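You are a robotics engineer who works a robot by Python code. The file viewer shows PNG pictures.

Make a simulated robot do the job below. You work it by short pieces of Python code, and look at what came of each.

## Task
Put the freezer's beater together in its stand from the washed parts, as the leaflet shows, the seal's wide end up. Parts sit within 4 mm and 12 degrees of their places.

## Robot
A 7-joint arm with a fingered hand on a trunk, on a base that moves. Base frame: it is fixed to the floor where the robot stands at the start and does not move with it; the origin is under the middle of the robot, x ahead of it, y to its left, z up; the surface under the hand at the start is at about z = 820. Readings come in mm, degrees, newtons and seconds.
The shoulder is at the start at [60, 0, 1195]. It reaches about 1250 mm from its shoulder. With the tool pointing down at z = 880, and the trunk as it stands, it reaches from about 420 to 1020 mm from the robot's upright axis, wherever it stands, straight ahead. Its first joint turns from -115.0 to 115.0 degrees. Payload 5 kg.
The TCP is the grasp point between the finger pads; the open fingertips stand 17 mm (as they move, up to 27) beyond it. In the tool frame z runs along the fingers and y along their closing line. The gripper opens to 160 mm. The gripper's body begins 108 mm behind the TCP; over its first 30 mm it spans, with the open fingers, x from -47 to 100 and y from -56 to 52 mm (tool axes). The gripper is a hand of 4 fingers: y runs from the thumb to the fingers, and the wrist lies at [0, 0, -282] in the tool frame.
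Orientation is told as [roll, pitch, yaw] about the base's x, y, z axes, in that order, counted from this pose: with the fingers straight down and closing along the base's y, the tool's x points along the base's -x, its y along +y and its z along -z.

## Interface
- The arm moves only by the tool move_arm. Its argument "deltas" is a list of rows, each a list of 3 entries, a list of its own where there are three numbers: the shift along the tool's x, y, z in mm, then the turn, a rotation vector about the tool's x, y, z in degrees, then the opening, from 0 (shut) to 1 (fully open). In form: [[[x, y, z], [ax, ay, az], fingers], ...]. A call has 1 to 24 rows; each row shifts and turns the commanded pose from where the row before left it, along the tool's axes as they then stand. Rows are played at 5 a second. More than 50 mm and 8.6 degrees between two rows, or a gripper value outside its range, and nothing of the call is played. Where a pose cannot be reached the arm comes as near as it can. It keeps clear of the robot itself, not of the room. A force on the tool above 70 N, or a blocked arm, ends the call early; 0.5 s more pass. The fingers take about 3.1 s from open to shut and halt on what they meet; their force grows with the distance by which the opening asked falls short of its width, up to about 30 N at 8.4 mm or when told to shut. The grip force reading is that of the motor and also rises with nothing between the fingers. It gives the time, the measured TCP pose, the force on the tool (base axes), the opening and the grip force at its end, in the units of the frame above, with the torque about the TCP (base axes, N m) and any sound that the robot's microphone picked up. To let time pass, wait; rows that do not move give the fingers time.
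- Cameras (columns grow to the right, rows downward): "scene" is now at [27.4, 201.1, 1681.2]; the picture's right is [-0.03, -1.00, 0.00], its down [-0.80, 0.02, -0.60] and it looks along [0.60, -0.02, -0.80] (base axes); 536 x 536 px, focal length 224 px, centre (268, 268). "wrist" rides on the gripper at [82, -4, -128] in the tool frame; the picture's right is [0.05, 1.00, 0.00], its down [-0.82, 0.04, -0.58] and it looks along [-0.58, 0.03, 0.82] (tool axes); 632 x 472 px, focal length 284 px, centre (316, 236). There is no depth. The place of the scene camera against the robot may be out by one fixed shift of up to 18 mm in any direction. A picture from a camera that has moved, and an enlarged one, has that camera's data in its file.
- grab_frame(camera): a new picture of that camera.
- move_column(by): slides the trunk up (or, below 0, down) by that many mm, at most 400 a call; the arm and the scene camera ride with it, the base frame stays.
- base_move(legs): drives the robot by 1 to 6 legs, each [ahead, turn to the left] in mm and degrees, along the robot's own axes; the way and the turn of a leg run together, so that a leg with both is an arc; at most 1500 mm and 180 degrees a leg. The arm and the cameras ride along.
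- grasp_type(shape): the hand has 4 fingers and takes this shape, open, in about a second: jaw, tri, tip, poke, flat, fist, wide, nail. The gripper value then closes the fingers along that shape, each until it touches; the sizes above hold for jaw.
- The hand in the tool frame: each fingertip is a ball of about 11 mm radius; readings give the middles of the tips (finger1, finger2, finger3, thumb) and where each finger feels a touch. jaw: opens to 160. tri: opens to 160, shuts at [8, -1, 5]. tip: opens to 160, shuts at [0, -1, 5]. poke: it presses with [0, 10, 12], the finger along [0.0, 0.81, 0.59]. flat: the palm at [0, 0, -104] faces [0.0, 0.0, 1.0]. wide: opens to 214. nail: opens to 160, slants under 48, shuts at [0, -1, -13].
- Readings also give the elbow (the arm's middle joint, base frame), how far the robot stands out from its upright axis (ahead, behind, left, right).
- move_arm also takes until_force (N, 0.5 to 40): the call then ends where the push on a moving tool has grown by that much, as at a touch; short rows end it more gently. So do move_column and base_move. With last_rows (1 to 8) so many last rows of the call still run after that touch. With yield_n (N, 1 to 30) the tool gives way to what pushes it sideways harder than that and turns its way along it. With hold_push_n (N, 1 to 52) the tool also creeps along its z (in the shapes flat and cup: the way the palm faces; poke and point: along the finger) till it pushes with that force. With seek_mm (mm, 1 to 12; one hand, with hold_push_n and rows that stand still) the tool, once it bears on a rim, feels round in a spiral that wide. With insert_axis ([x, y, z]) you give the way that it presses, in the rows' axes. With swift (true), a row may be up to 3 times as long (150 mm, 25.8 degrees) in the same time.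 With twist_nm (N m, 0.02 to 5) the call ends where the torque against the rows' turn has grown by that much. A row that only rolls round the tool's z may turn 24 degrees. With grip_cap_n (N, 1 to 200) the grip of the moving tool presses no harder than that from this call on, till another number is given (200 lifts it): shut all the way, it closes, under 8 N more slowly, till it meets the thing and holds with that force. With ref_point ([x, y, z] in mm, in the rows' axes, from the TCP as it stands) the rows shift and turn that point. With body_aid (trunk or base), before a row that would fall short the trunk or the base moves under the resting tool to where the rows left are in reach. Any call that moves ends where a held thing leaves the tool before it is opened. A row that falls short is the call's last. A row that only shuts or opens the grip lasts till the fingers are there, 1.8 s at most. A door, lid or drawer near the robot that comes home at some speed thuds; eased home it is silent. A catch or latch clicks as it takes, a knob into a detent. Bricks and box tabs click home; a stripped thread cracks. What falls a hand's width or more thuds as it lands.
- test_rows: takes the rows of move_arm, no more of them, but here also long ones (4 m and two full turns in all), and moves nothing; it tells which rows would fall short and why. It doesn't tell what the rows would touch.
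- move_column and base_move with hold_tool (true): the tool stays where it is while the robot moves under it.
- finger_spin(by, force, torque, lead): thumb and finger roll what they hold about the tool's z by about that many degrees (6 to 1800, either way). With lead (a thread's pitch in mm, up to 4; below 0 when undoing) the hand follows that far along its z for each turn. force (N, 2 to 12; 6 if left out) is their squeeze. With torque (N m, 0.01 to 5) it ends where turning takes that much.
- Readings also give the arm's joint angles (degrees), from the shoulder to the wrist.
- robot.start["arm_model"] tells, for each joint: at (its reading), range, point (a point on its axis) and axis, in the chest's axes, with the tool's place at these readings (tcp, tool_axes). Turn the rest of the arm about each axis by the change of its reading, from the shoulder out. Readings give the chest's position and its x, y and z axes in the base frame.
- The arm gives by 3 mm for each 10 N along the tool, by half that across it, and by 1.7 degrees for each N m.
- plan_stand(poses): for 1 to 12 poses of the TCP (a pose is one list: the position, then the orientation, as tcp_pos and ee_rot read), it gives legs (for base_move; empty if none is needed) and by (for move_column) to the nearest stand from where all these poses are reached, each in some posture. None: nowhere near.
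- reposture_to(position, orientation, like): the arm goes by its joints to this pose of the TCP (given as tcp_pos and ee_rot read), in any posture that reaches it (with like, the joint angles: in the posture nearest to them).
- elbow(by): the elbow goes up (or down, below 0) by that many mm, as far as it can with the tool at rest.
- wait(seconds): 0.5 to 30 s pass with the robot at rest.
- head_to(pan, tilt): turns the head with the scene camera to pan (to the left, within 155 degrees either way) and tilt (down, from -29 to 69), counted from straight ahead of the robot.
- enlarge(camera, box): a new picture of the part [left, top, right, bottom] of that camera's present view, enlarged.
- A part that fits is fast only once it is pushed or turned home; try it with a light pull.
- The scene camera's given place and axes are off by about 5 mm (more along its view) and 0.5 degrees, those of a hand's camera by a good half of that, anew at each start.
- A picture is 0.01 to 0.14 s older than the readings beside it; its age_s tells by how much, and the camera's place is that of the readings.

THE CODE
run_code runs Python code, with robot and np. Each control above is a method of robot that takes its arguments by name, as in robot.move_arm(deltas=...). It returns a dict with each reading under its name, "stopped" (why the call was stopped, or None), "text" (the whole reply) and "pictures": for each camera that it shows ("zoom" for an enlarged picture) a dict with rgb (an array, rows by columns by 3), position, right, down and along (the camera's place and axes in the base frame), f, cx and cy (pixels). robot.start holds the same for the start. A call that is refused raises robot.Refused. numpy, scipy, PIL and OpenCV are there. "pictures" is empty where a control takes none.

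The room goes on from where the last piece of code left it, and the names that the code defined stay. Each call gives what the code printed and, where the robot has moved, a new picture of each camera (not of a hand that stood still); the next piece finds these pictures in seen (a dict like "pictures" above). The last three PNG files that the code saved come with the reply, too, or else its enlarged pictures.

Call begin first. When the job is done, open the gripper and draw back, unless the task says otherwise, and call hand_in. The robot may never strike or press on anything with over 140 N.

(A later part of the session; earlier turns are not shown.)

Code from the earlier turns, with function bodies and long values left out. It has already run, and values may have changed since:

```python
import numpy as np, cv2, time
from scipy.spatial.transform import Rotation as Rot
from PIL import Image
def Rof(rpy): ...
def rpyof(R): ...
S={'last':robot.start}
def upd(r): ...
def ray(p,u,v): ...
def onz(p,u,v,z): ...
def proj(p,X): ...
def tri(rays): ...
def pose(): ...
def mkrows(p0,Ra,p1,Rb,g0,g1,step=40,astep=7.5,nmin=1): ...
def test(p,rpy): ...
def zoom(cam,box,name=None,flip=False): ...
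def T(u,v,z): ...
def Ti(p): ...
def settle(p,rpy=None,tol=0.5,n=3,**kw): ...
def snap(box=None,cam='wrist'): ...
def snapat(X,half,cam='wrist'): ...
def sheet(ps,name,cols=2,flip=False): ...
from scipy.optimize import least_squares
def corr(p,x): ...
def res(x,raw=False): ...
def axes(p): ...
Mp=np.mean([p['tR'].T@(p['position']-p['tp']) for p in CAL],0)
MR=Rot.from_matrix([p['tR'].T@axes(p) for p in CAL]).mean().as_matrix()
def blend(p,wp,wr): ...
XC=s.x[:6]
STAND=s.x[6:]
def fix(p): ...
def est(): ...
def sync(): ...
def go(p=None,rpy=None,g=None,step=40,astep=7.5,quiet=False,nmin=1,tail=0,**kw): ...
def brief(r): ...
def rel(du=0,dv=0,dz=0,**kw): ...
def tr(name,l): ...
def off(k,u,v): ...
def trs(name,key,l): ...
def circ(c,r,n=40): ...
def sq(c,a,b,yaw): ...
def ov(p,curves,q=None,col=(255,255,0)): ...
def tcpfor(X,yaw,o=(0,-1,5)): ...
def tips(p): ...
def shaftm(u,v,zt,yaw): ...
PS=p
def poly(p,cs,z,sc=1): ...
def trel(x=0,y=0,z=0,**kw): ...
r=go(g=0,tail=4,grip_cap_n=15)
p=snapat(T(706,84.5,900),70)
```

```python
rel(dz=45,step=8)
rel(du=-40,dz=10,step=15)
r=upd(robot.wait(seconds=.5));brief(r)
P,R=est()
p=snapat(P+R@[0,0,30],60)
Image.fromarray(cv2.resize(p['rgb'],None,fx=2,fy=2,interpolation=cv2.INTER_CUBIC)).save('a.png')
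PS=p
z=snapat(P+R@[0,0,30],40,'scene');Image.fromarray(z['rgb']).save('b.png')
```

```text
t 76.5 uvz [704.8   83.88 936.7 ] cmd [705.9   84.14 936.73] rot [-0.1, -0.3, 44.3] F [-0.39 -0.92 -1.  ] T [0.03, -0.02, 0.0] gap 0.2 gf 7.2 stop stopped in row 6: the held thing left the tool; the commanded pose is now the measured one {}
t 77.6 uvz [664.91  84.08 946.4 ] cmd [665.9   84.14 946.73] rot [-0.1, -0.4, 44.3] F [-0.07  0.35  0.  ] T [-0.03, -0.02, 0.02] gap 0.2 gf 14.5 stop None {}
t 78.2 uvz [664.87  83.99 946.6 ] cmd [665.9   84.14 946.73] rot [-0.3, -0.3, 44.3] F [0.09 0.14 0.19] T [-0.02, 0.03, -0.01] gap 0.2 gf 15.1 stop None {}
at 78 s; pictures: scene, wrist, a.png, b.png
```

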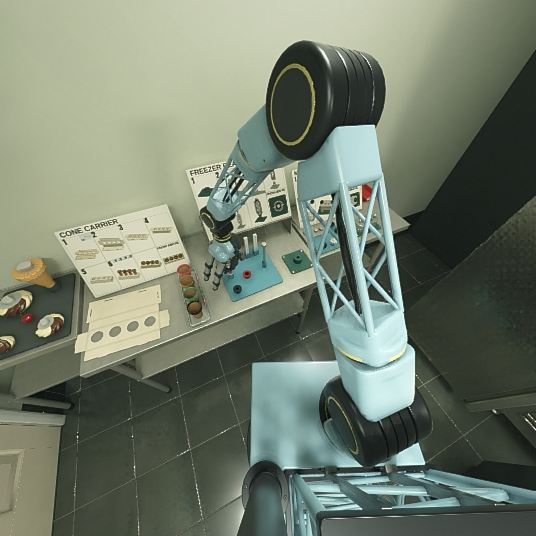

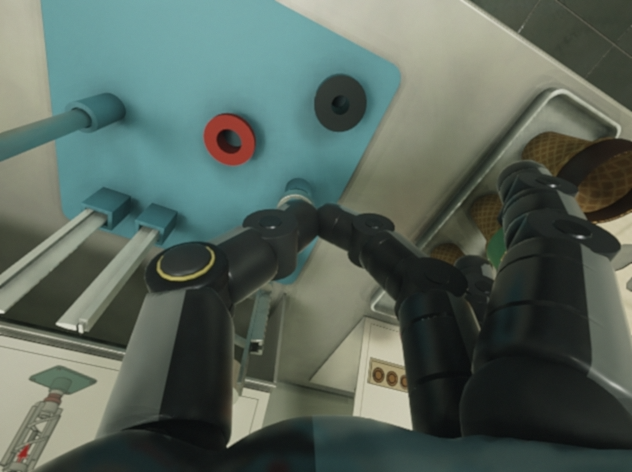

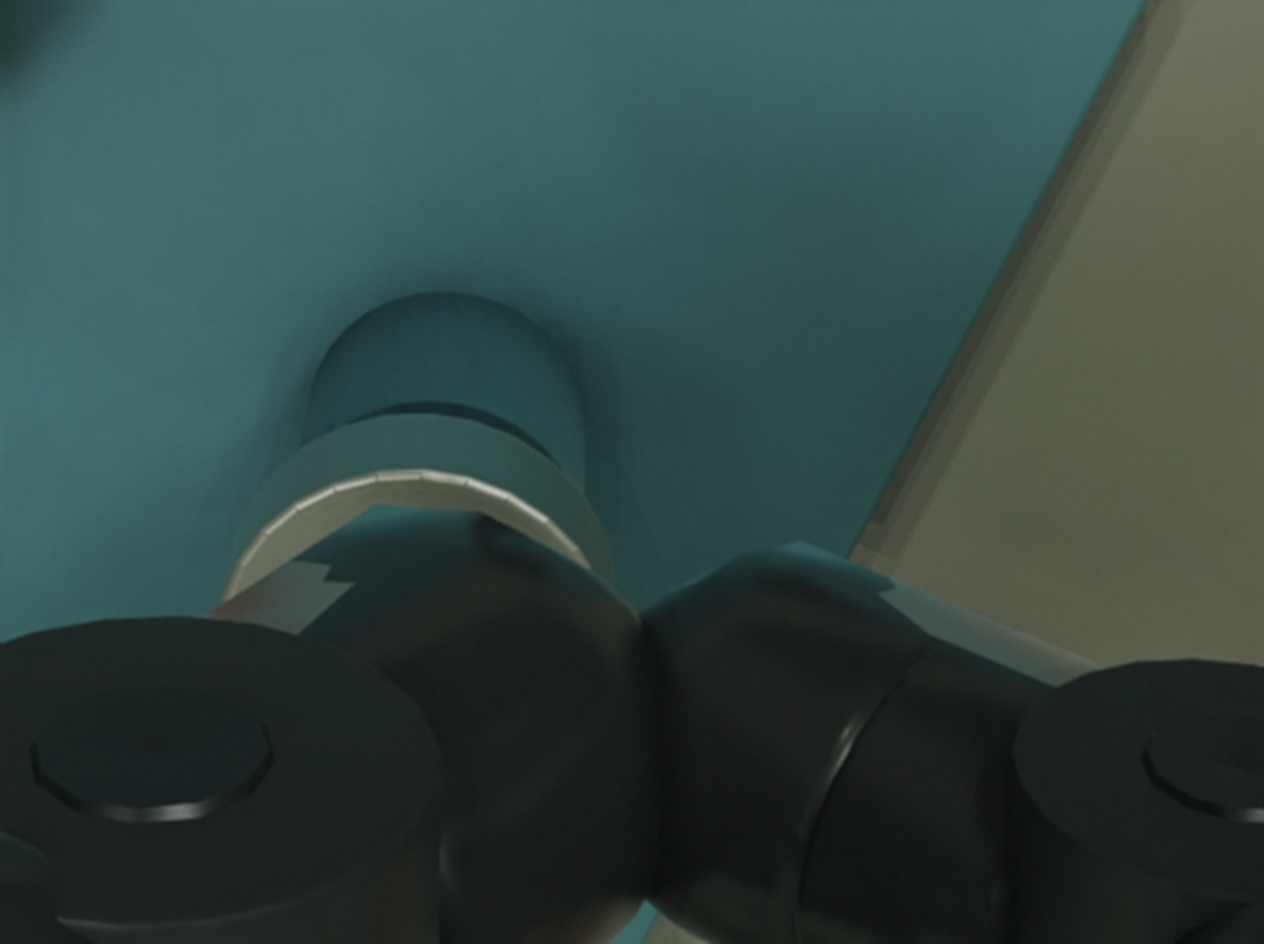

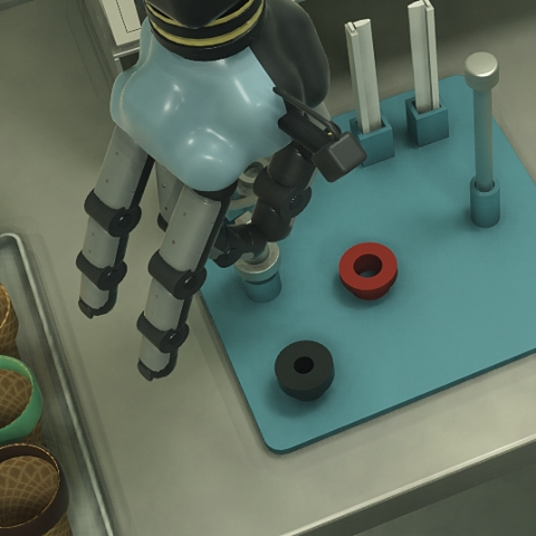

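```python
go(g=0.22,tail=3)
go(tcpfor(T(706.3,84.3,935),44.5),[0,0,44.5],step=20);upd(robot.wait(seconds=.5))
p=snapat(T(706,84.5,890),70)
z=snapat(T(706,84.5,870),25,'scene')
sheet([p['rgb'],ov(p,shaftm(706.1,84.5,911,44.5)),z['rgb']],'a.png')
```

```text
t 79.8 uvz [664.87  83.99 946.6 ] cmd [665.9   84.14 946.73] rot [-0.3, -0.3, 44.3] F [0.09 0.13 0.3 ] T [0.05, 0.03, -0.01] gap 34.4 gf 0.1 stop None {}
t 80.8 uvz [703.08  85.7  941.6 ] cmd [705.93  85.23 940.  ] rot [0.0, -0.2, 44.3] F [-0.21 -0.24 -0.5 ] T [0.02, 0.0, 0.03] gap 34.4 gf 0.0 stop None {}
at 81 s; pictures: scene, wrist, a.png
```

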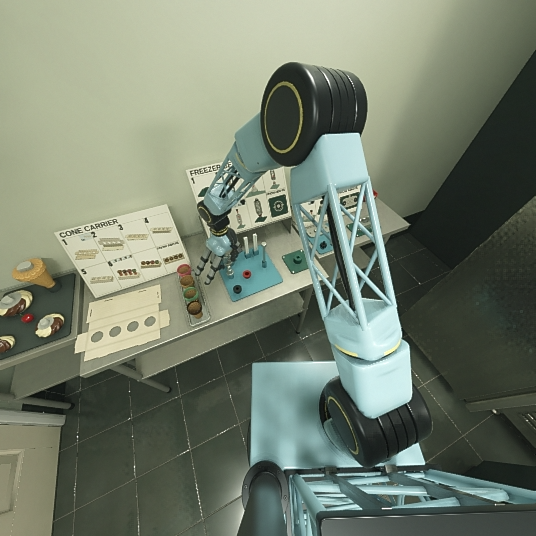

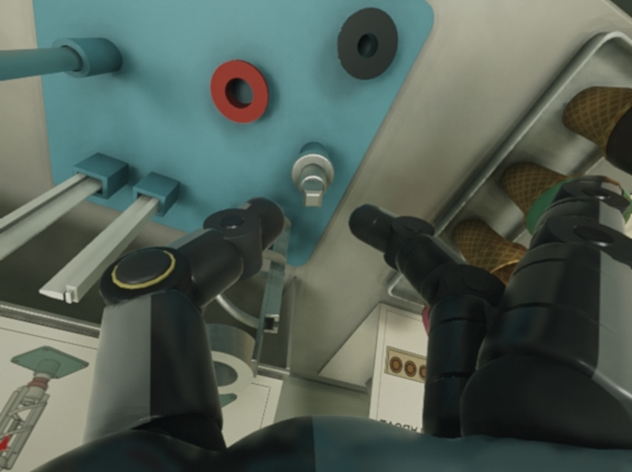

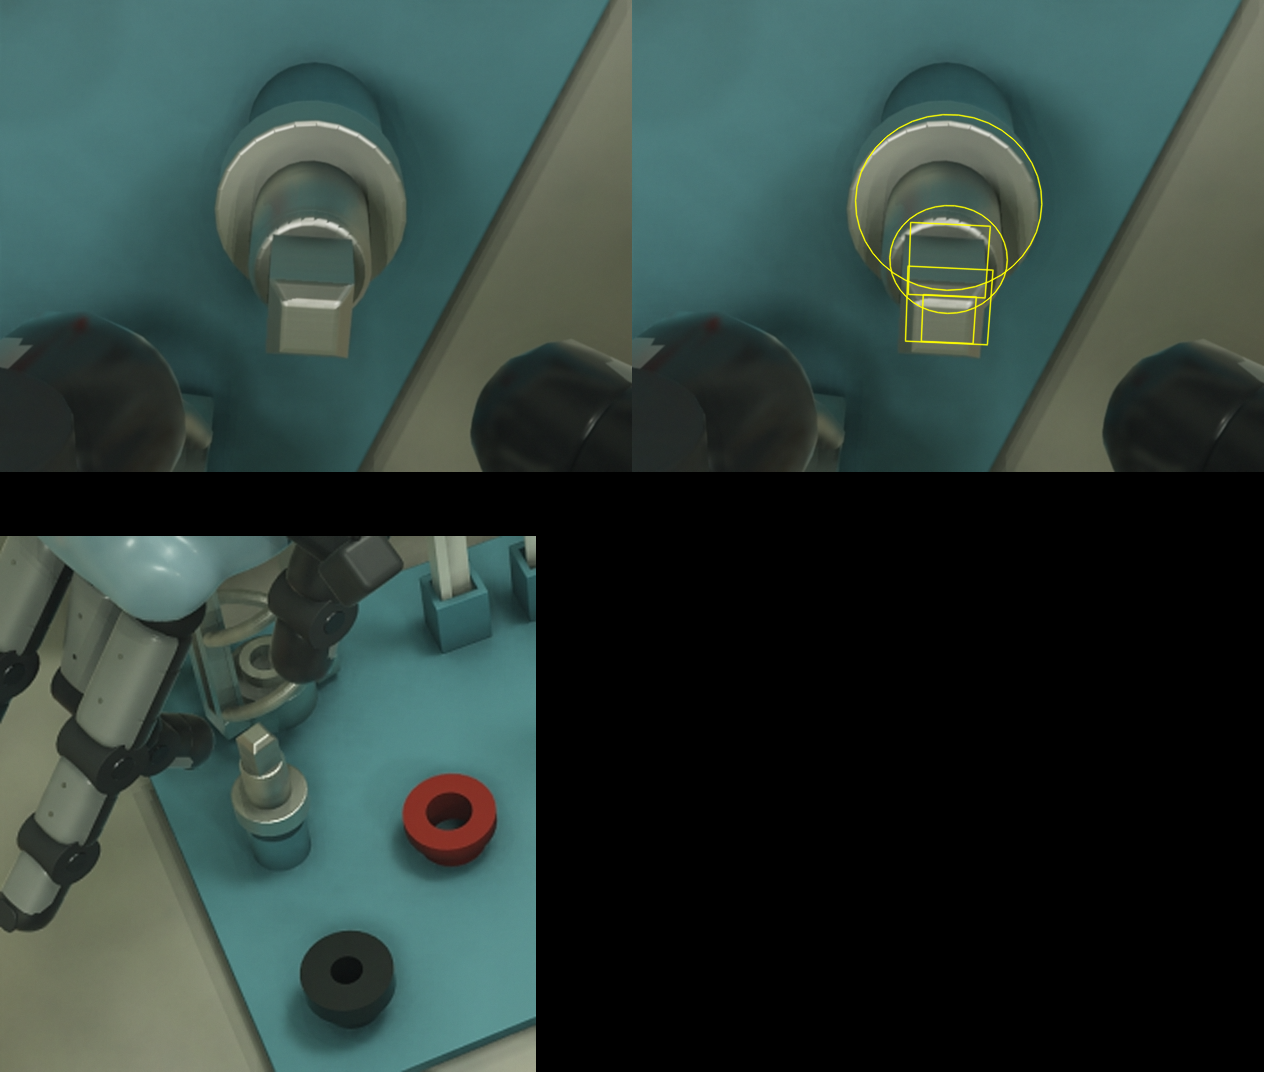

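```python
class Halt(Exception): pass
def must(r):
    if r['stopped']: raise Halt(r['stopped'])
    return r
must(go(T(706.3,84.3,903.5),[0,0,44.5],step=8,until_force=5))
go(g=0.11,tail=2)
r=go(g=0,tail=4,grip_cap_n=15)
ims=[]
BOX=[246,140,386,245]
ims.append(snap(BOX))
for i in range(5):
    r=must(rel(dz=1.5,tail=4));ims.append(snap(BOX))
    if r['mean force'][2]<-5: break
sheet(ims,'a.png',cols=3)
```

```text
t 83.3 uvz [704.68  84.37 905.6 ] cmd [706.3  84.3 903.5] rot [0.0, -0.2, 44.3] F [-0.58 -0.08  0.3 ] T [0.02, 0.0, -0.03] gap 34.4 gf 0.0 stop None {}
t 85.1 uvz [704.91  84.38 905.2 ] cmd [706.3  84.3 903.5] rot [0.0, -0.2, 44.3] F [ 0.04 -0.01  0.01] T [0.0, -0.01, -0.01] gap 19.3 gf 0.1 stop None {}
t 87.2 uvz [706.76  83.37 904.5 ] cmd [706.3  84.3 903.5] rot [0.0, -0.2, 44.3] F [-0.11 -0.03  0.14] T [0.0, 0.01, 0.02] gap 9.7 gf 15.0 stop None {'touch': [None, [-0.7, 6.3, 4.8], None, [0.0, -5.3, 4.4]]}
t 88.3 uvz [705.63  85.05 906.1 ] cmd [706.3  84.3 905. ] rot [0.0, -0.2, 44.3] F [-0.1   0.32 -0.1 ] T [0.01, -0.01, 0.03] gap 9.7 gf 15.0 stop None {'touch': [None, [0.3, 5.7, 5.1], None, [0.4, -5.6, 3.4]]}
t 89.4 uvz [704.93  85.46 907.3 ] cmd [706.3  84.3 906.5] rot [0.0, -0.2, 44.3] F [ 0.05  0.03 -1.52] T [0.0, 0.0, 0.02] gap 9.7 gf 15.1 stop None {'touch': [None, [-0.5, 6.0, 4.6], None, [-0.3, -6.5, 4.3]]}
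t 90.5 uvz [705.15  83.41 908.9 ] cmd [706.3  84.3 908. ] rot [0.0, -0.2, 44.3] F [ 0.05 -0.23 -1.82] T [0.03, -0.01, 0.01] gap 9.7 gf 15.1 stop None {'touch': [None, [0.1, 5.9, 4.9], None, [-0.4, -6.4, 4.0]]}
t 91.6 uvz [706.06  85.3  909.4 ] cmd [706.3  84.3 909.5] rot [0.0, -0.2, 44.3] F [ 0.01 -0.08 -1.  ] T [0.02, 0.03, -0.01] gap 9.7 gf 15.0 stop None {'touch': [None, [-0.2, 4.9, 5.2], None, [0.6, -5.6, 4.0]]}
t 92.7 uvz [705.71  82.95 912.2 ] cmd [706.3  84.3 911. ] rot [0.0, -0.2, 44.3] F [-0.34  0.21 -1.57] T [0.01, 0.01, -0.02] gap 9.7 gf 14.9 stop None {'touch': [None, [0.1, 6.3, 5.7], None, [-0.6, -6.1, 3.3]]}
at 93 s; pictures: scene, wrist, a.png
```

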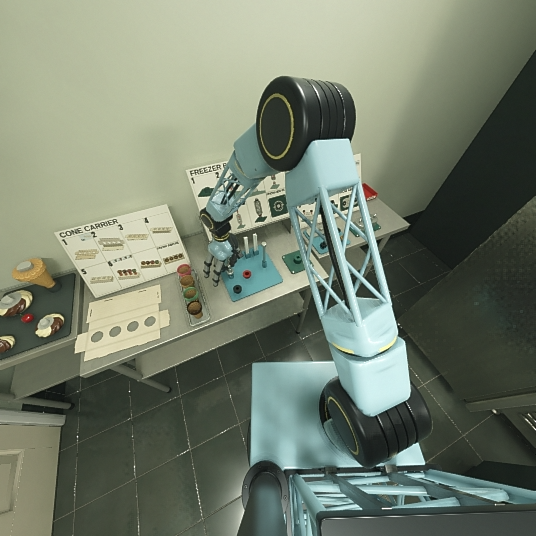

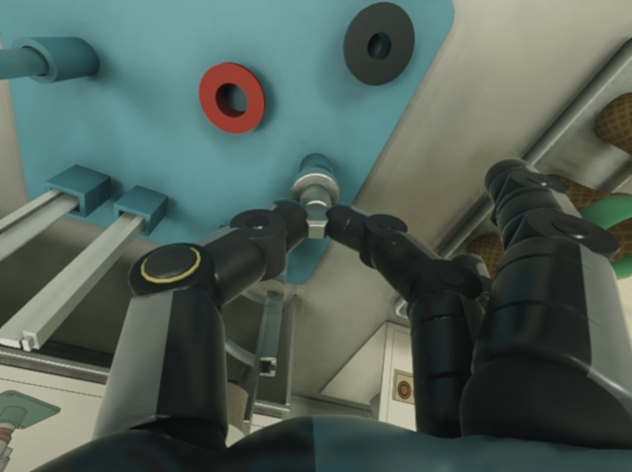

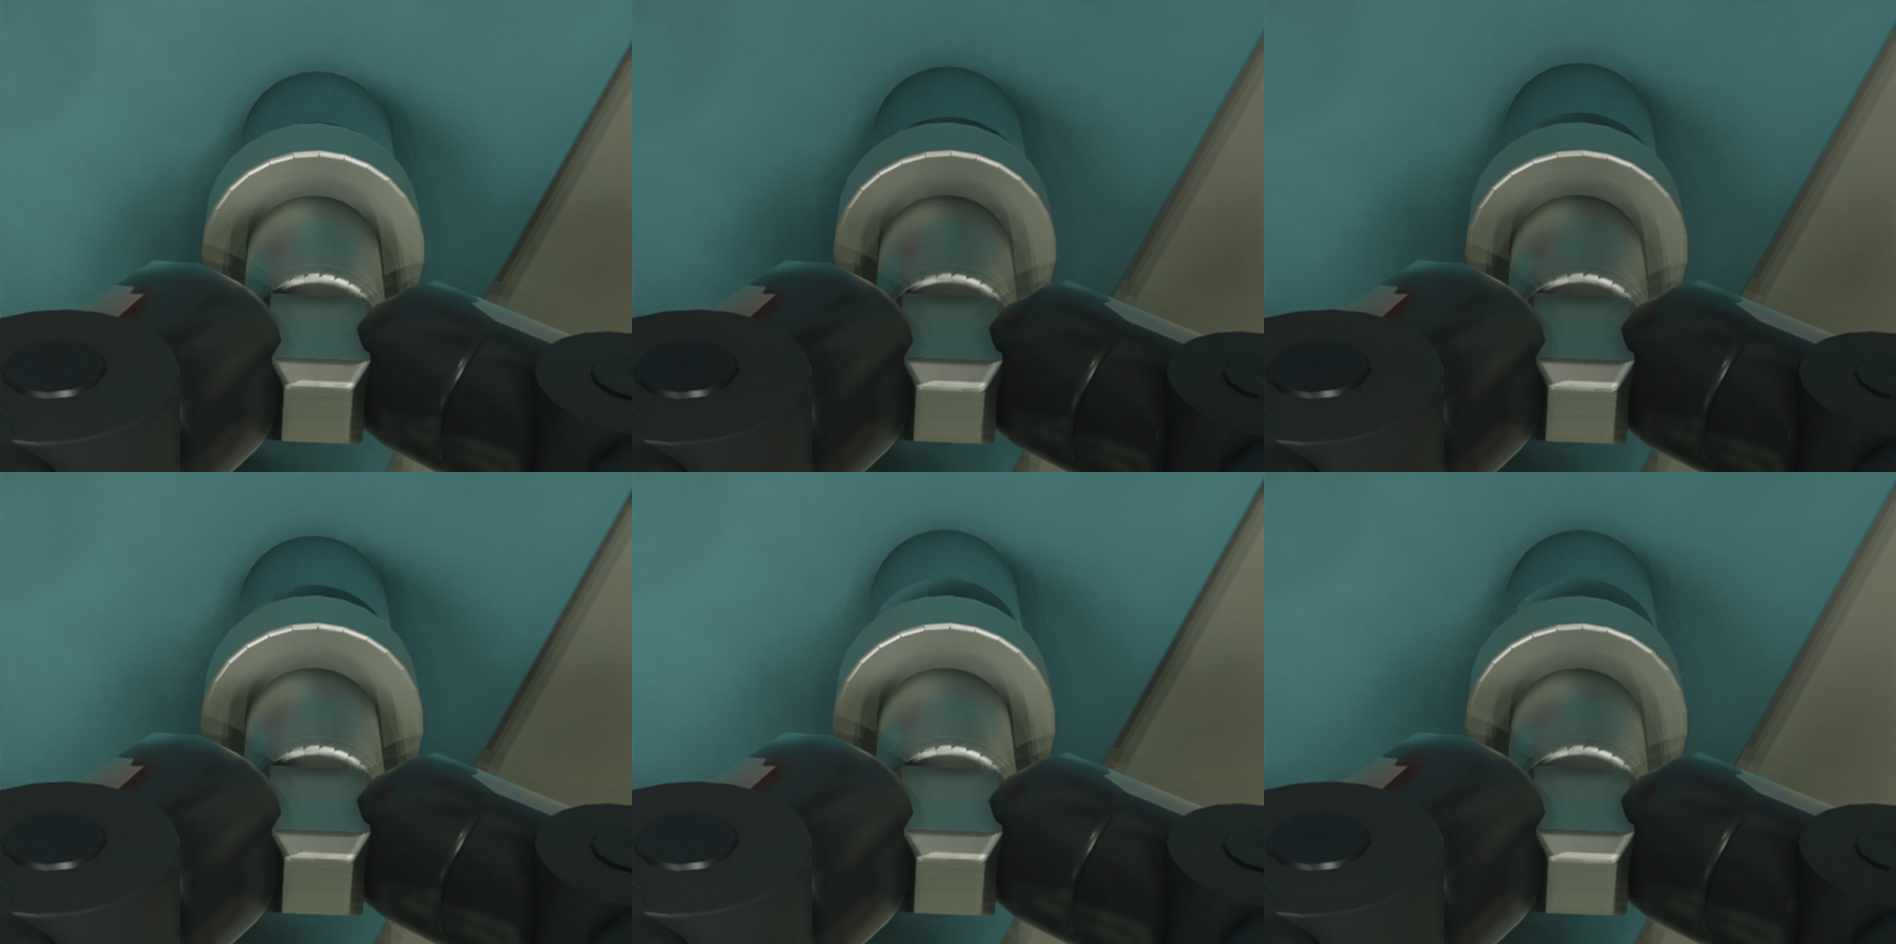

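```python
def pivot(xt,rv,**kw):
    X=S['cp']+S['cR']@np.array(xt,float);R=S['cR']@Rot.from_rotvec(rv,degrees=True).as_matrix()
    return go(X-R@np.array(xt,float),R,**kw)
must(pivot([0,0,20],[-2,0,0],tail=4))
ims=[snap(BOX)]
for i in range(8):
    r=must(rel(dz=3,tail=4));ims.append(snap(BOX))
    if r['mean force'][2]<-4: break
sheet(ims[::2],'a.png',cols=3)
```

```text
t 93.8 uvz [707.52  84.14 910.5 ] cmd [706.56  83.65 910.99] rot [1.8, 0.2, 44.3] F [-0.02 -0.11 -1.88] T [-0.01, 0.0, 0.0] gap 9.3 gf 14.5 stop None {'touch': [None, [0.3, 5.3, 6.1], None, [-0.2, -6.0, 3.8]]}
t 94.9 uvz [707.01  82.94 914.9 ] cmd [706.56  83.65 913.99] rot [1.8, 0.1, 44.3] F [ 0.06  0.32 -1.44] T [-0.02, -0.01, -0.02] gap 9.3 gf 14.9 stop None {'touch': [None, [-0.3, 5.8, 5.1], None, [-0.3, -5.3, 3.4]]}
t 96.0 uvz [705.32  83.55 917.8 ] cmd [706.56  83.65 916.99] rot [1.8, 0.1, 44.3] F [-0.01  0.11 -1.47] T [-0.03, -0.02, -0.04] gap 9.3 gf 15.5 stop None {'touch': [None, [0.6, 5.8, 5.1], None, [0.1, -6.4, 4.5]]}
t 97.1 uvz [704.9   82.32 922.  ] cmd [706.56  83.65 919.99] rot [1.8, 0.2, 44.3] F [-0.05 -0.01 -1.32] T [-0.02, 0.02, 0.0] gap 9.3 gf 14.7 stop None {'touch': [None, [-0.2, 5.7, 4.7], None, [0.2, -5.7, 4.3]]}
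t 98.2 uvz [706.29  83.79 923.4 ] cmd [706.56  83.65 922.99] rot [1.8, 0.2, 44.3] F [ 0.13 -0.15 -1.5 ] T [0.01, -0.05, 0.03] gap 9.3 gf 15.0 stop None {'touch': [None, [0.9, 6.6, 4.9], None, [0.4, -5.9, 3.8]]}
t 99.3 uvz [706.98  83.39 925.5 ] cmd [706.56  83.65 925.99] rot [1.8, 0.1, 44.3] F [-0.02 -0.24 -1.46] T [-0.02, -0.02, -0.01] gap 9.3 gf 15.0 stop None {'touch': [None, [0.1, 5.6, 5.6], None, [0.3, -6.0, 3.8]]}
t 100.4 uvz [706.79  83.69 928.2 ] cmd [706.56  83.65 928.99] rot [1.8, 0.1, 44.3] F [-0.43  0.21 -1.66] T [-0.03, 0.0, -0.03] gap 9.3 gf 14.5 stop None {'touch': [None, [0.2, 5.6, 4.9], None, [0.3, -6.3, 3.8]]}
t 101.5 uvz [706.01  83.15 933.2 ] cmd [706.56  83.65 931.99] rot [1.8, 0.1, 44.3] F [-0.14 -0.05 -1.61] T [0.02, 0.01, 0.02] gap 9.3 gf 15.3 stop None {'touch': [None, [-0.2, 5.5, 4.8], None, [0.4, -6.4, 3.8]]}
t 102.6 uvz [706.85  84.86 935.9 ] cmd [706.56  83.65 934.99] rot [1.8, 0.1, 44.3] F [-0.14  0.36 -1.61] T [0.03, -0.02, 0.02] gap 9.3 gf 15.0 stop None {'touch': [None, [-0.3, 6.3, 4.2], None, [-0.3, -5.9, 4.0]]}
at 103 s; pictures: scene, wrist, a.png
```

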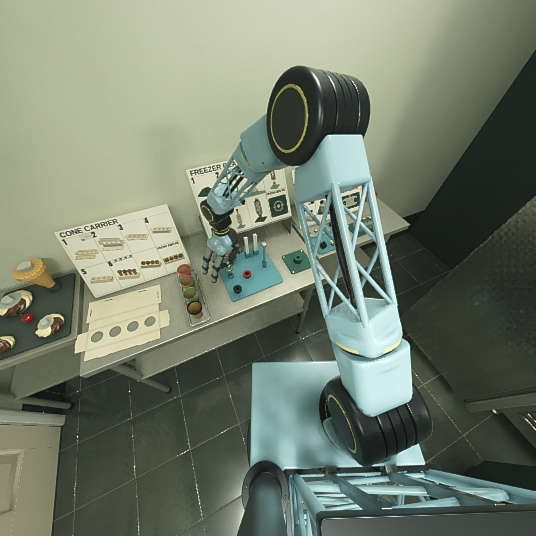

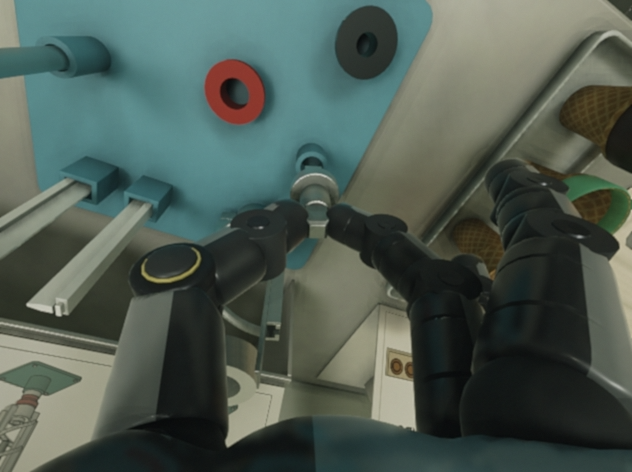

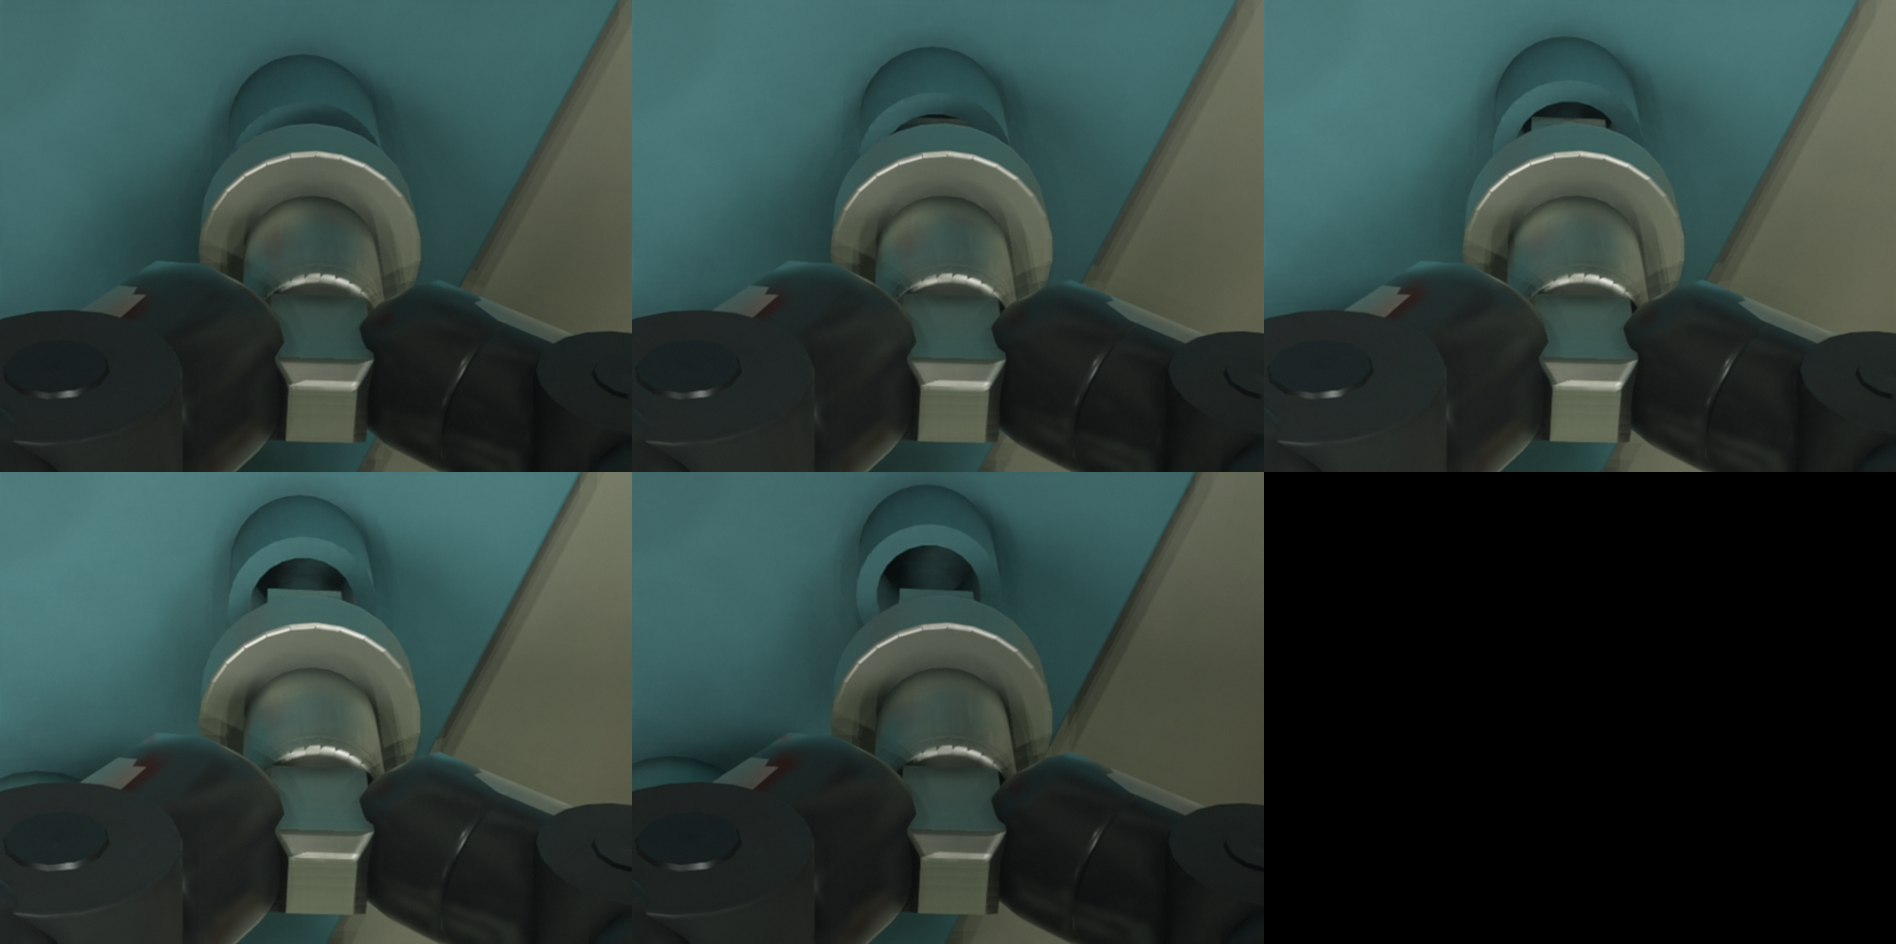

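```python
must(rel(dz=15,step=3,tail=3))
def big(p,name='a.png',sc=2): Image.fromarray(cv2.resize(p['rgb'] if isinstance(p,dict) else p,None,fx=sc,fy=sc,interpolation=cv2.INTER_CUBIC)).save(name)
PS=snap([260,158,372,242]);big(PS)
P,R=est()
z=snapat(P+R@[0,0,40],30,'scene');big(z,'b.png')
```

```text
t 104.3 uvz [706.14  83.2  949.5 ] cmd [706.56  83.65 949.99] rot [1.8, 0.1, 44.3] F [-0.16  0.33 -1.46] T [-0.03, 0.01, 0.04] gap 9.3 gf 15.2 stop None {'touch': [None, [0.0, 6.0, 4.7], None, [0.5, -6.0, 4.4]]}
at 104 s; pictures: scene, wrist, a.png, b.png
```

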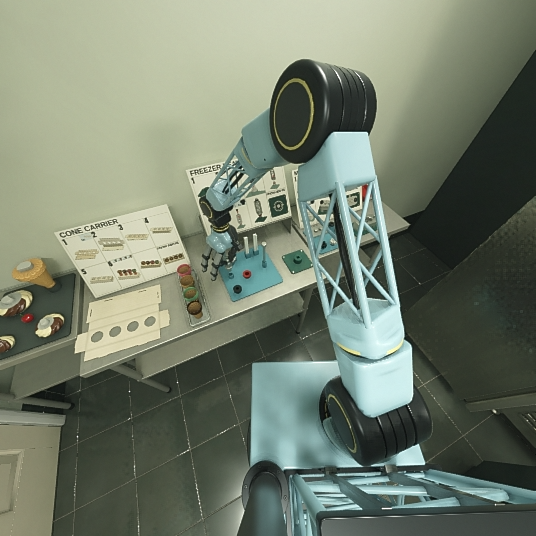

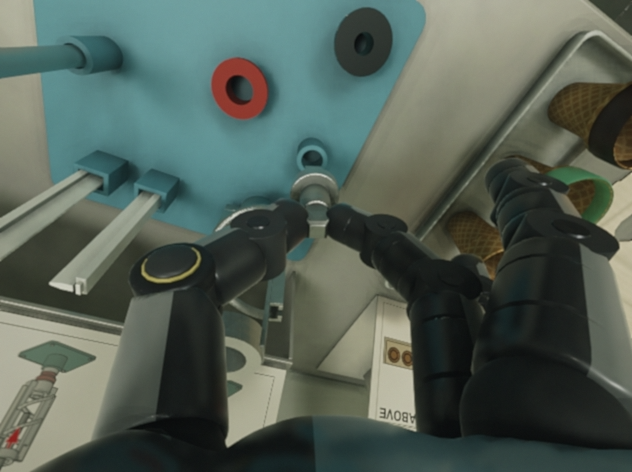

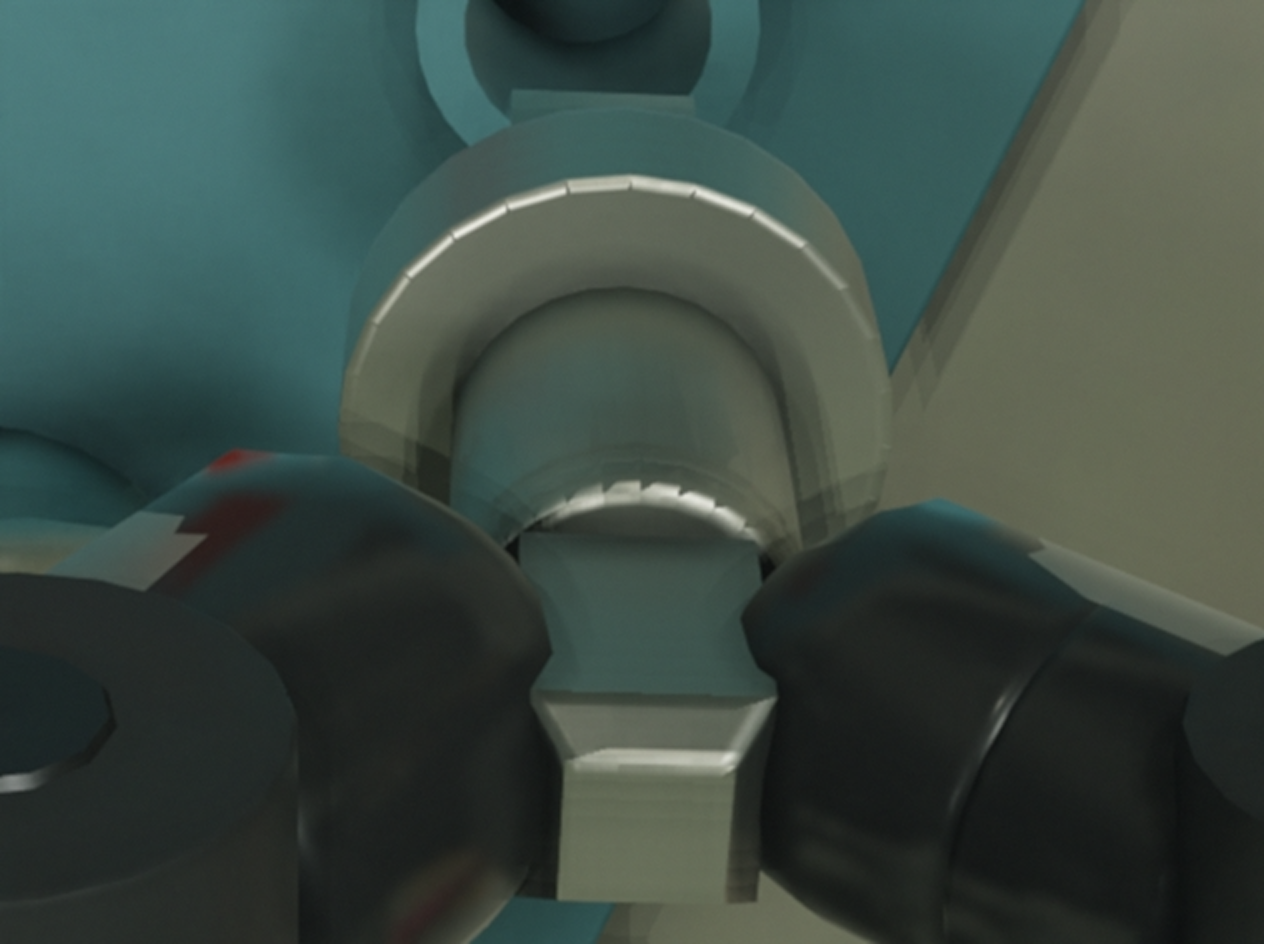

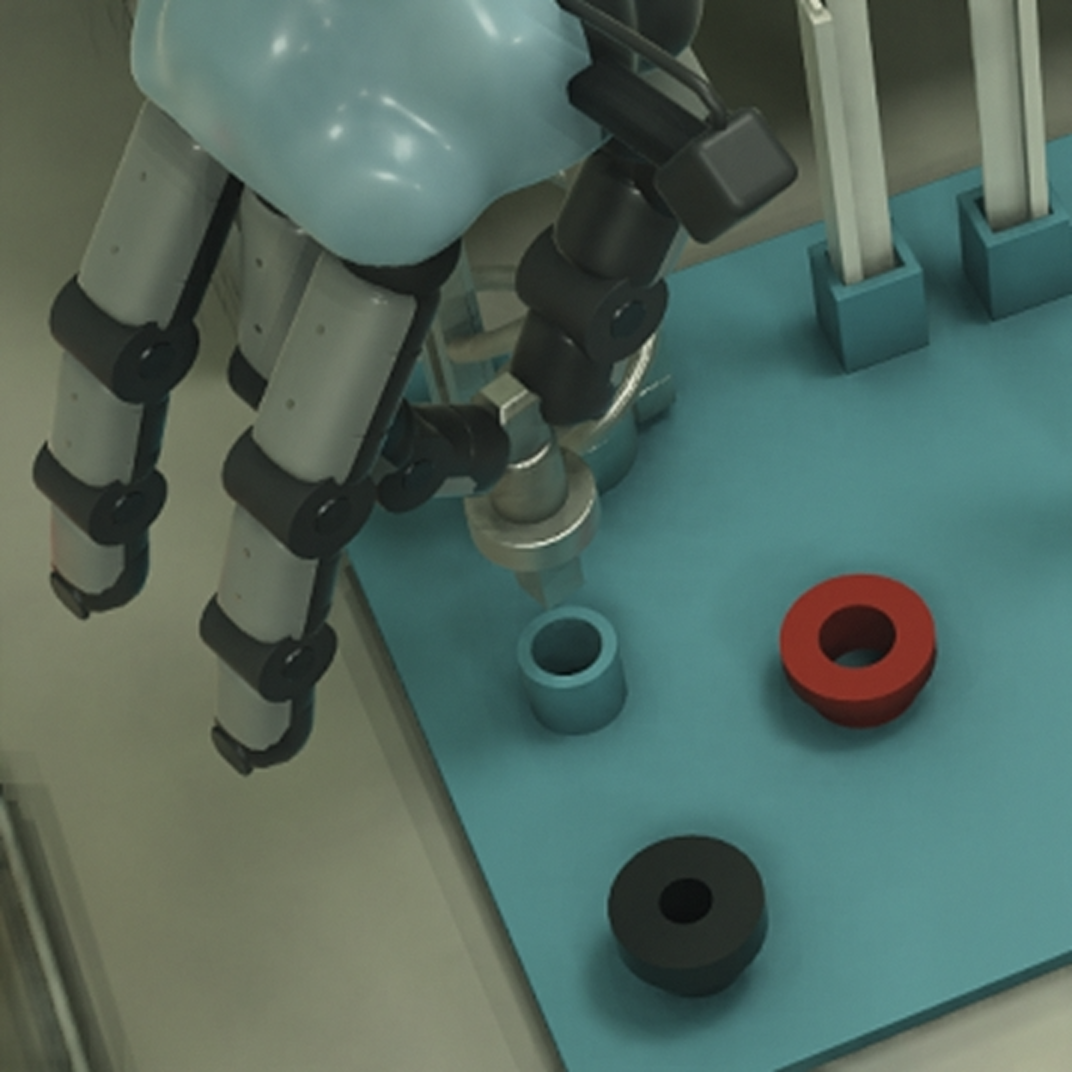

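```python
CP=Mp+XC[:3];CR=Rot.from_rotvec(XC[3:6],degrees=True).as_matrix()@MR
def tcam(p,P=np.zeros(3),R=np.eye(3)):
    q=dict(p);q['position']=P+R@CP;q['right'],q['down'],q['along']=(R@CR).T;return q
def circres(q,C,Rm,z,r,pts):
    out=[]
    n=Rm[:,2];c=C+n*z
    for u,v in pts:
        o,d=ray(q,u,v);X=o+d*((c-o)@n)/(d@n);out.append((np.linalg.norm(X-c)-r)*q['f']/np.linalg.norm(X-o))
    return out
q=tcam(PS)
def rs(x):
    C=x[:3];Rm=Rot.from_rotvec(x[3:6],degrees=True).as_matrix();L,rc=x[6:8]
    mp=np.array([(6,-6,5),(6,6,5),(-6,6,5),(6,-6,19),(6,6,19),(6,-6,L),(6,6,L)])
    px=np.array([(533,692),(777,697),(757,902),(521,533),(758,540),(511,90),(695,95)])/2
    return np.r_[(proj(q,C+mp@Rm.T)-px).ravel(),circres(q,C,Rm,40,rc,np.array([(341,420),(891,440),(630,176),(407,274),(804,243)])/2),(C[2]+7)/1.0,(rc-16)/0.2,x[4]/1.0]
s=least_squares(rs,[0,0,-7,0,0,0,75,16]);print(s.x,s.fun)
SH=s.x.copy()
C=SH[:3];Rm=Rot.from_rotvec(SH[3:6],degrees=True).as_matrix();print('bottom',C+Rm[:,2]*(SH[6]+4))
```

```text
[-1.57  0.67 -7.54  2.25  2.27  0.41 73.54 15.76] [-2.64 -0.71  1.62  0.52  0.43 -2.41  1.04  0.9   0.23  1.3  -0.59 -0.79  0.47  0.74 -0.01 -0.28  2.18 -1.74 -0.84 -0.54 -1.18  2.27]
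bottom [ 1.51 -2.36 69.88]
at 104 s; pictures: none, as the robot has not moved
```

```python
def rs2(x):
    C=x[:3];Rm=Rot.from_rotvec(x[3:6],degrees=True).as_matrix();L,rc,a,b=x[6:10]
    mp=np.array([(6,-6,a),(6,6,a),(-6,6,a),(6,-6,b),(6,6,b),(6,-6,L),(6,6,L)])
    px=np.array([(533,692),(777,697),(757,902),(521,533),(758,540),(511,90),(695,95)])/2
    return np.r_[(proj(q,C+mp@Rm.T)-px).ravel(),circres(q,C,Rm,40,rc,np.array([(341,420),(891,440),(630,176),(407,274),(804,243)])/2),(C[2]+7)/1.0,(rc-16)/0.2,x[4]/.2,(a-4.5)/1]
s=least_squares(rs2,[0,0,-7,0,0,0,75,16,4,19]);print(s.x,s.fun)
SH=s.x.copy();C=SH[:3];Rm=Rot.from_rotvec(SH[3:6],degrees=True).as_matrix();print('bottom',C+Rm[:,2]*(SH[6]+4))
def place(X,yaw,xt,Rm):
    R=Rof([0,0,yaw])@Rm.T
    return np.array(X)-R@np.array(xt),R
HOLE=T(STAND[0],STAND[1],STAND[3]);print(Ti(HOLE))
SB=C+Rm[:,2]*80
must(go(T(660,84,965),step=10))
must(go(T(605,40,965),[1.8,0.1,23],step=12,astep=3))
must(go(T(605,-242,965),step=20))
p,R=place(HOLE+[0,0,15],23.07,SB,Rm)
must(go(p+[0,0,15],R,step=12));must(go(p,R,step=5,tail=4))
PS=snap([240,120,400,240]);big(PS)
```

```text
[-1.24  0.56 -5.8   1.97  0.18  0.2  77.44 15.93  2.85 17.9 ] [-2.96 -1.01  1.56  0.25  1.04  0.17  1.08 -0.17 -0.35  0.2   0.55 -0.59 -1.09  0.74  0.39 -0.54  1.8  -1.36 -0.52  1.2  -0.36  0.91 -1.65]
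bottom [-0.98 -2.24 75.6 ]
[ 664.18 -241.75  855.41]
t 105.7 uvz [658.36  83.5  965.4 ] cmd [660.  84. 965.] rot [1.6, 0.0, 44.3] F [ 0.21  0.24 -1.9 ] T [0.01, -0.02, -0.01] gap 9.3 gf 15.0 stop None {'touch': [None, [0.0, 5.7, 4.8], None, [0.5, -6.4, 3.5]]}
t 107.8 uvz [604.63  38.3  966.1 ] cmd [605.  40. 965.] rot [2.0, 0.1, 23.2] F [ 0.64  0.49 -1.6 ] T [-0.04, 0.01, -0.02] gap 9.3 gf 15.4 stop None {'touch': [None, [-0.3, 6.4, 4.9], None, [0.2, -6.2, 3.5]]}
t 111.4 uvz [ 603.53 -242.49  965.6 ] cmd [ 605. -242.  965.] rot [1.9, 0.2, 23.2] F [-1.07  0.56 -1.2 ] T [-0.02, -0.02, 0.0] gap 9.2 gf 14.8 stop None {'touch': [None, [0.2, 6.2, 5.0], None, [0.4, -5.4, 4.6]]}
t 112.8 uvz [ 662.3 -243.   961.5] cmd [ 662.96 -242.12  959.59] rot [1.6, -0.2, 23.3] F [-0.76 -0.   -0.9 ] T [0.01, -0.02, 0.0] gap 9.2 gf 14.8 stop None {'touch': [None, [-0.2, 5.8, 4.5], None, [-0.4, -6.1, 4.0]]}
t 114.3 uvz [ 662.54 -243.21  947.5 ] cmd [ 662.96 -242.12  944.59] rot [1.6, -0.2, 23.3] F [ 0.08  0.14 -1.71] T [0.0, 0.03, -0.05] gap 9.2 gf 15.4 stop None {'touch': [None, [-0.6, 5.7, 4.8], None, [-0.7, -6.1, 3.3]]}
at 114 s; pictures: scene, wrist, a.png
```

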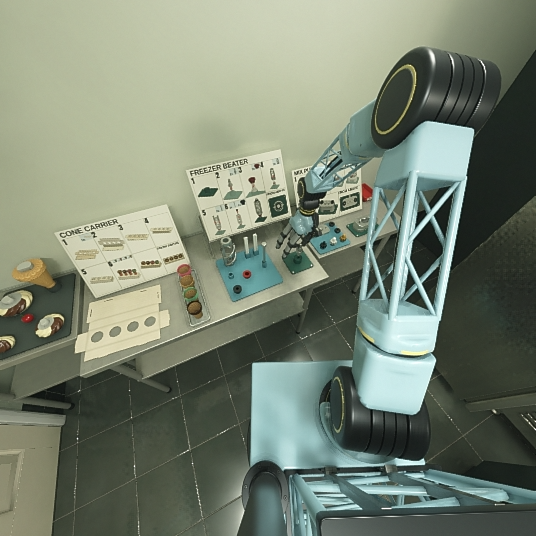

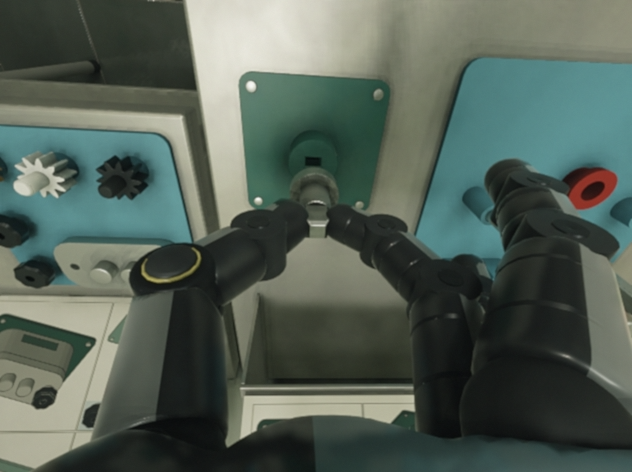

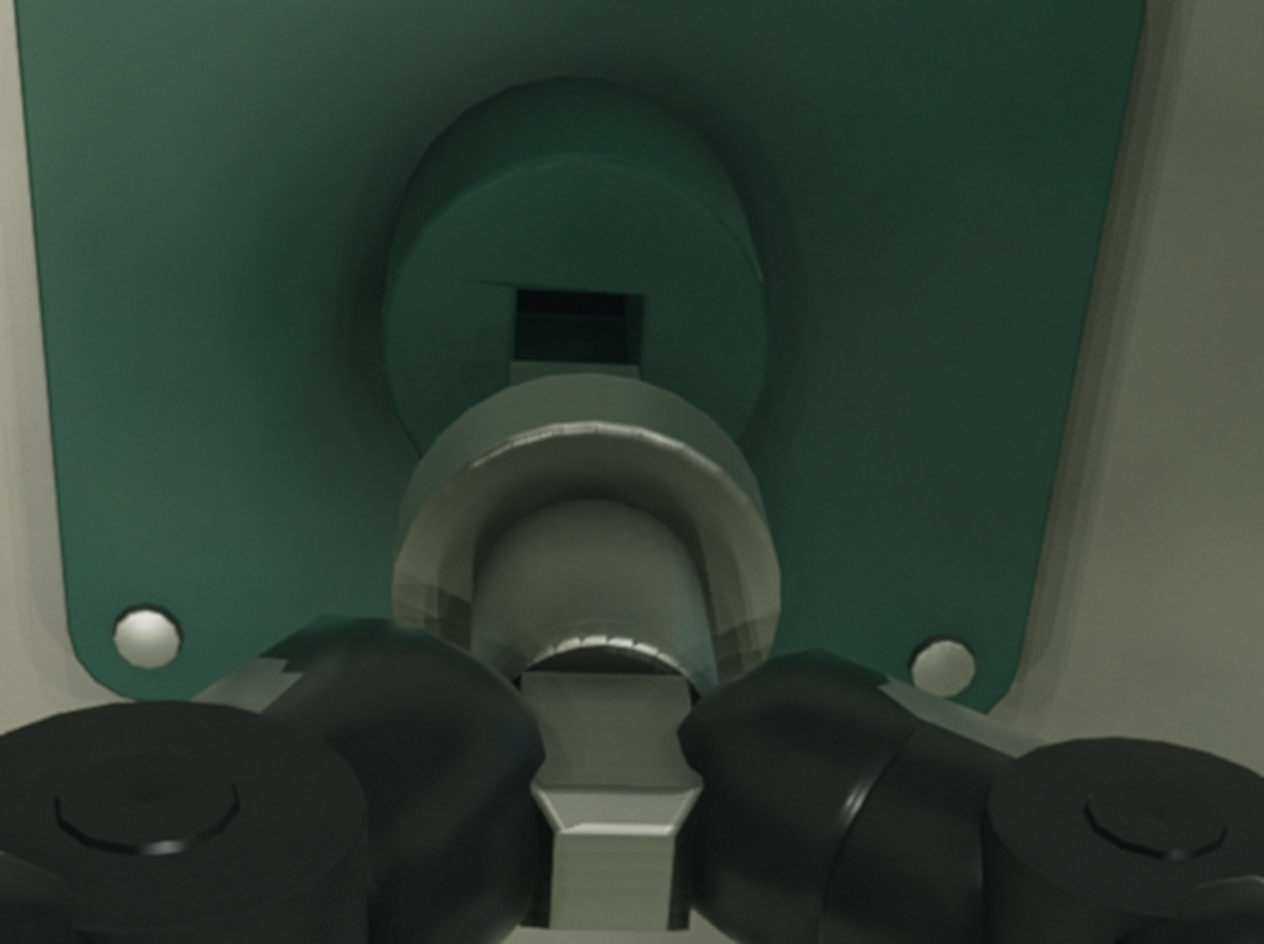

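```python
Rz=Rot.from_euler('z',STAND[6],degrees=True).as_matrix()
SCREWS=[T(STAND[0],STAND[1],STAND[2])+Rz@np.array([a*STAND[4],b*STAND[4],0]) for a in(-1,1) for b in(-1,1)]
def findscrew(X,P,R):
    f=snap();u,v=proj(tcam(f,P,R),X)
    if not(30<u<600 and 23<v<449): return None
    p=snap([round(u-40),max(0,round(v-30)),round(u+40),max(0,round(v-30))+60]);q=tcam(p,P,R);u,v=proj(q,X)
    im=cv2.GaussianBlur(p['rgb'],(5,5),0).astype(float)
    m=((im[...,0]/(im[...,1]+1)>0.84)&(im[...,1]>60)).astype(np.uint8)
    m=cv2.morphologyEx(m,cv2.MORPH_OPEN,np.ones((7,7),np.uint8))
    n,lab,st,ce=cv2.connectedComponentsWithStats(m)
    rp=3.7*q['f']/((X-q['position'])@q['along'])
    best=None
    for i in range(1,n):
        if 0.55<st[i,4]/(np.pi*rp*rp)<1.5 and np.hypot(*(ce[i]-[u,v]))<3*rp: best=ce[i]+0.5
    return None if best is None else (p,X,best)
def locate(verbose=True):
    P,R=S['cp'],S['cR']
    ob=[o for o in(findscrew(X,P,R) for X in SCREWS) if o]
    def f(x):
        P1=P+x[:3];R1=Rot.from_rotvec(x[3:],degrees=True).as_matrix()@R
        return np.concatenate([(proj(tcam(p,P1,R1),X)-uv)/2.0 for p,X,uv in ob]+[x[:3]/2.0,x[3:]/0.25])
    s=least_squares(f,np.zeros(6))
    if verbose: print('locate n',len(ob),'d uvz',Ti(s.x[:3]),'rot',Ti(s.x[3:]),'res',s.fun[:-6]*2)
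    return P+s.x[:3],Rot.from_rotvec(s.x[3:],degrees=True).as_matrix()@R
P,R=locate();print('bottom',Ti(P+R@SB),'hole',Ti(HOLE))
```

```text
locate n 4 d uvz [-0.32 -0.67  1.12] rot [-0.1  -0.04  0.08] res [ 0.19 -0.22  0.   -0.26 -0.07  1.01 -0.26 -0.37]
bottom [ 663.9  -242.54  871.53] hole [ 664.18 -241.75  855.41]
at 114 s; pictures: 207_zoom.png, 209_zoom.png, 211_zoom.png
```

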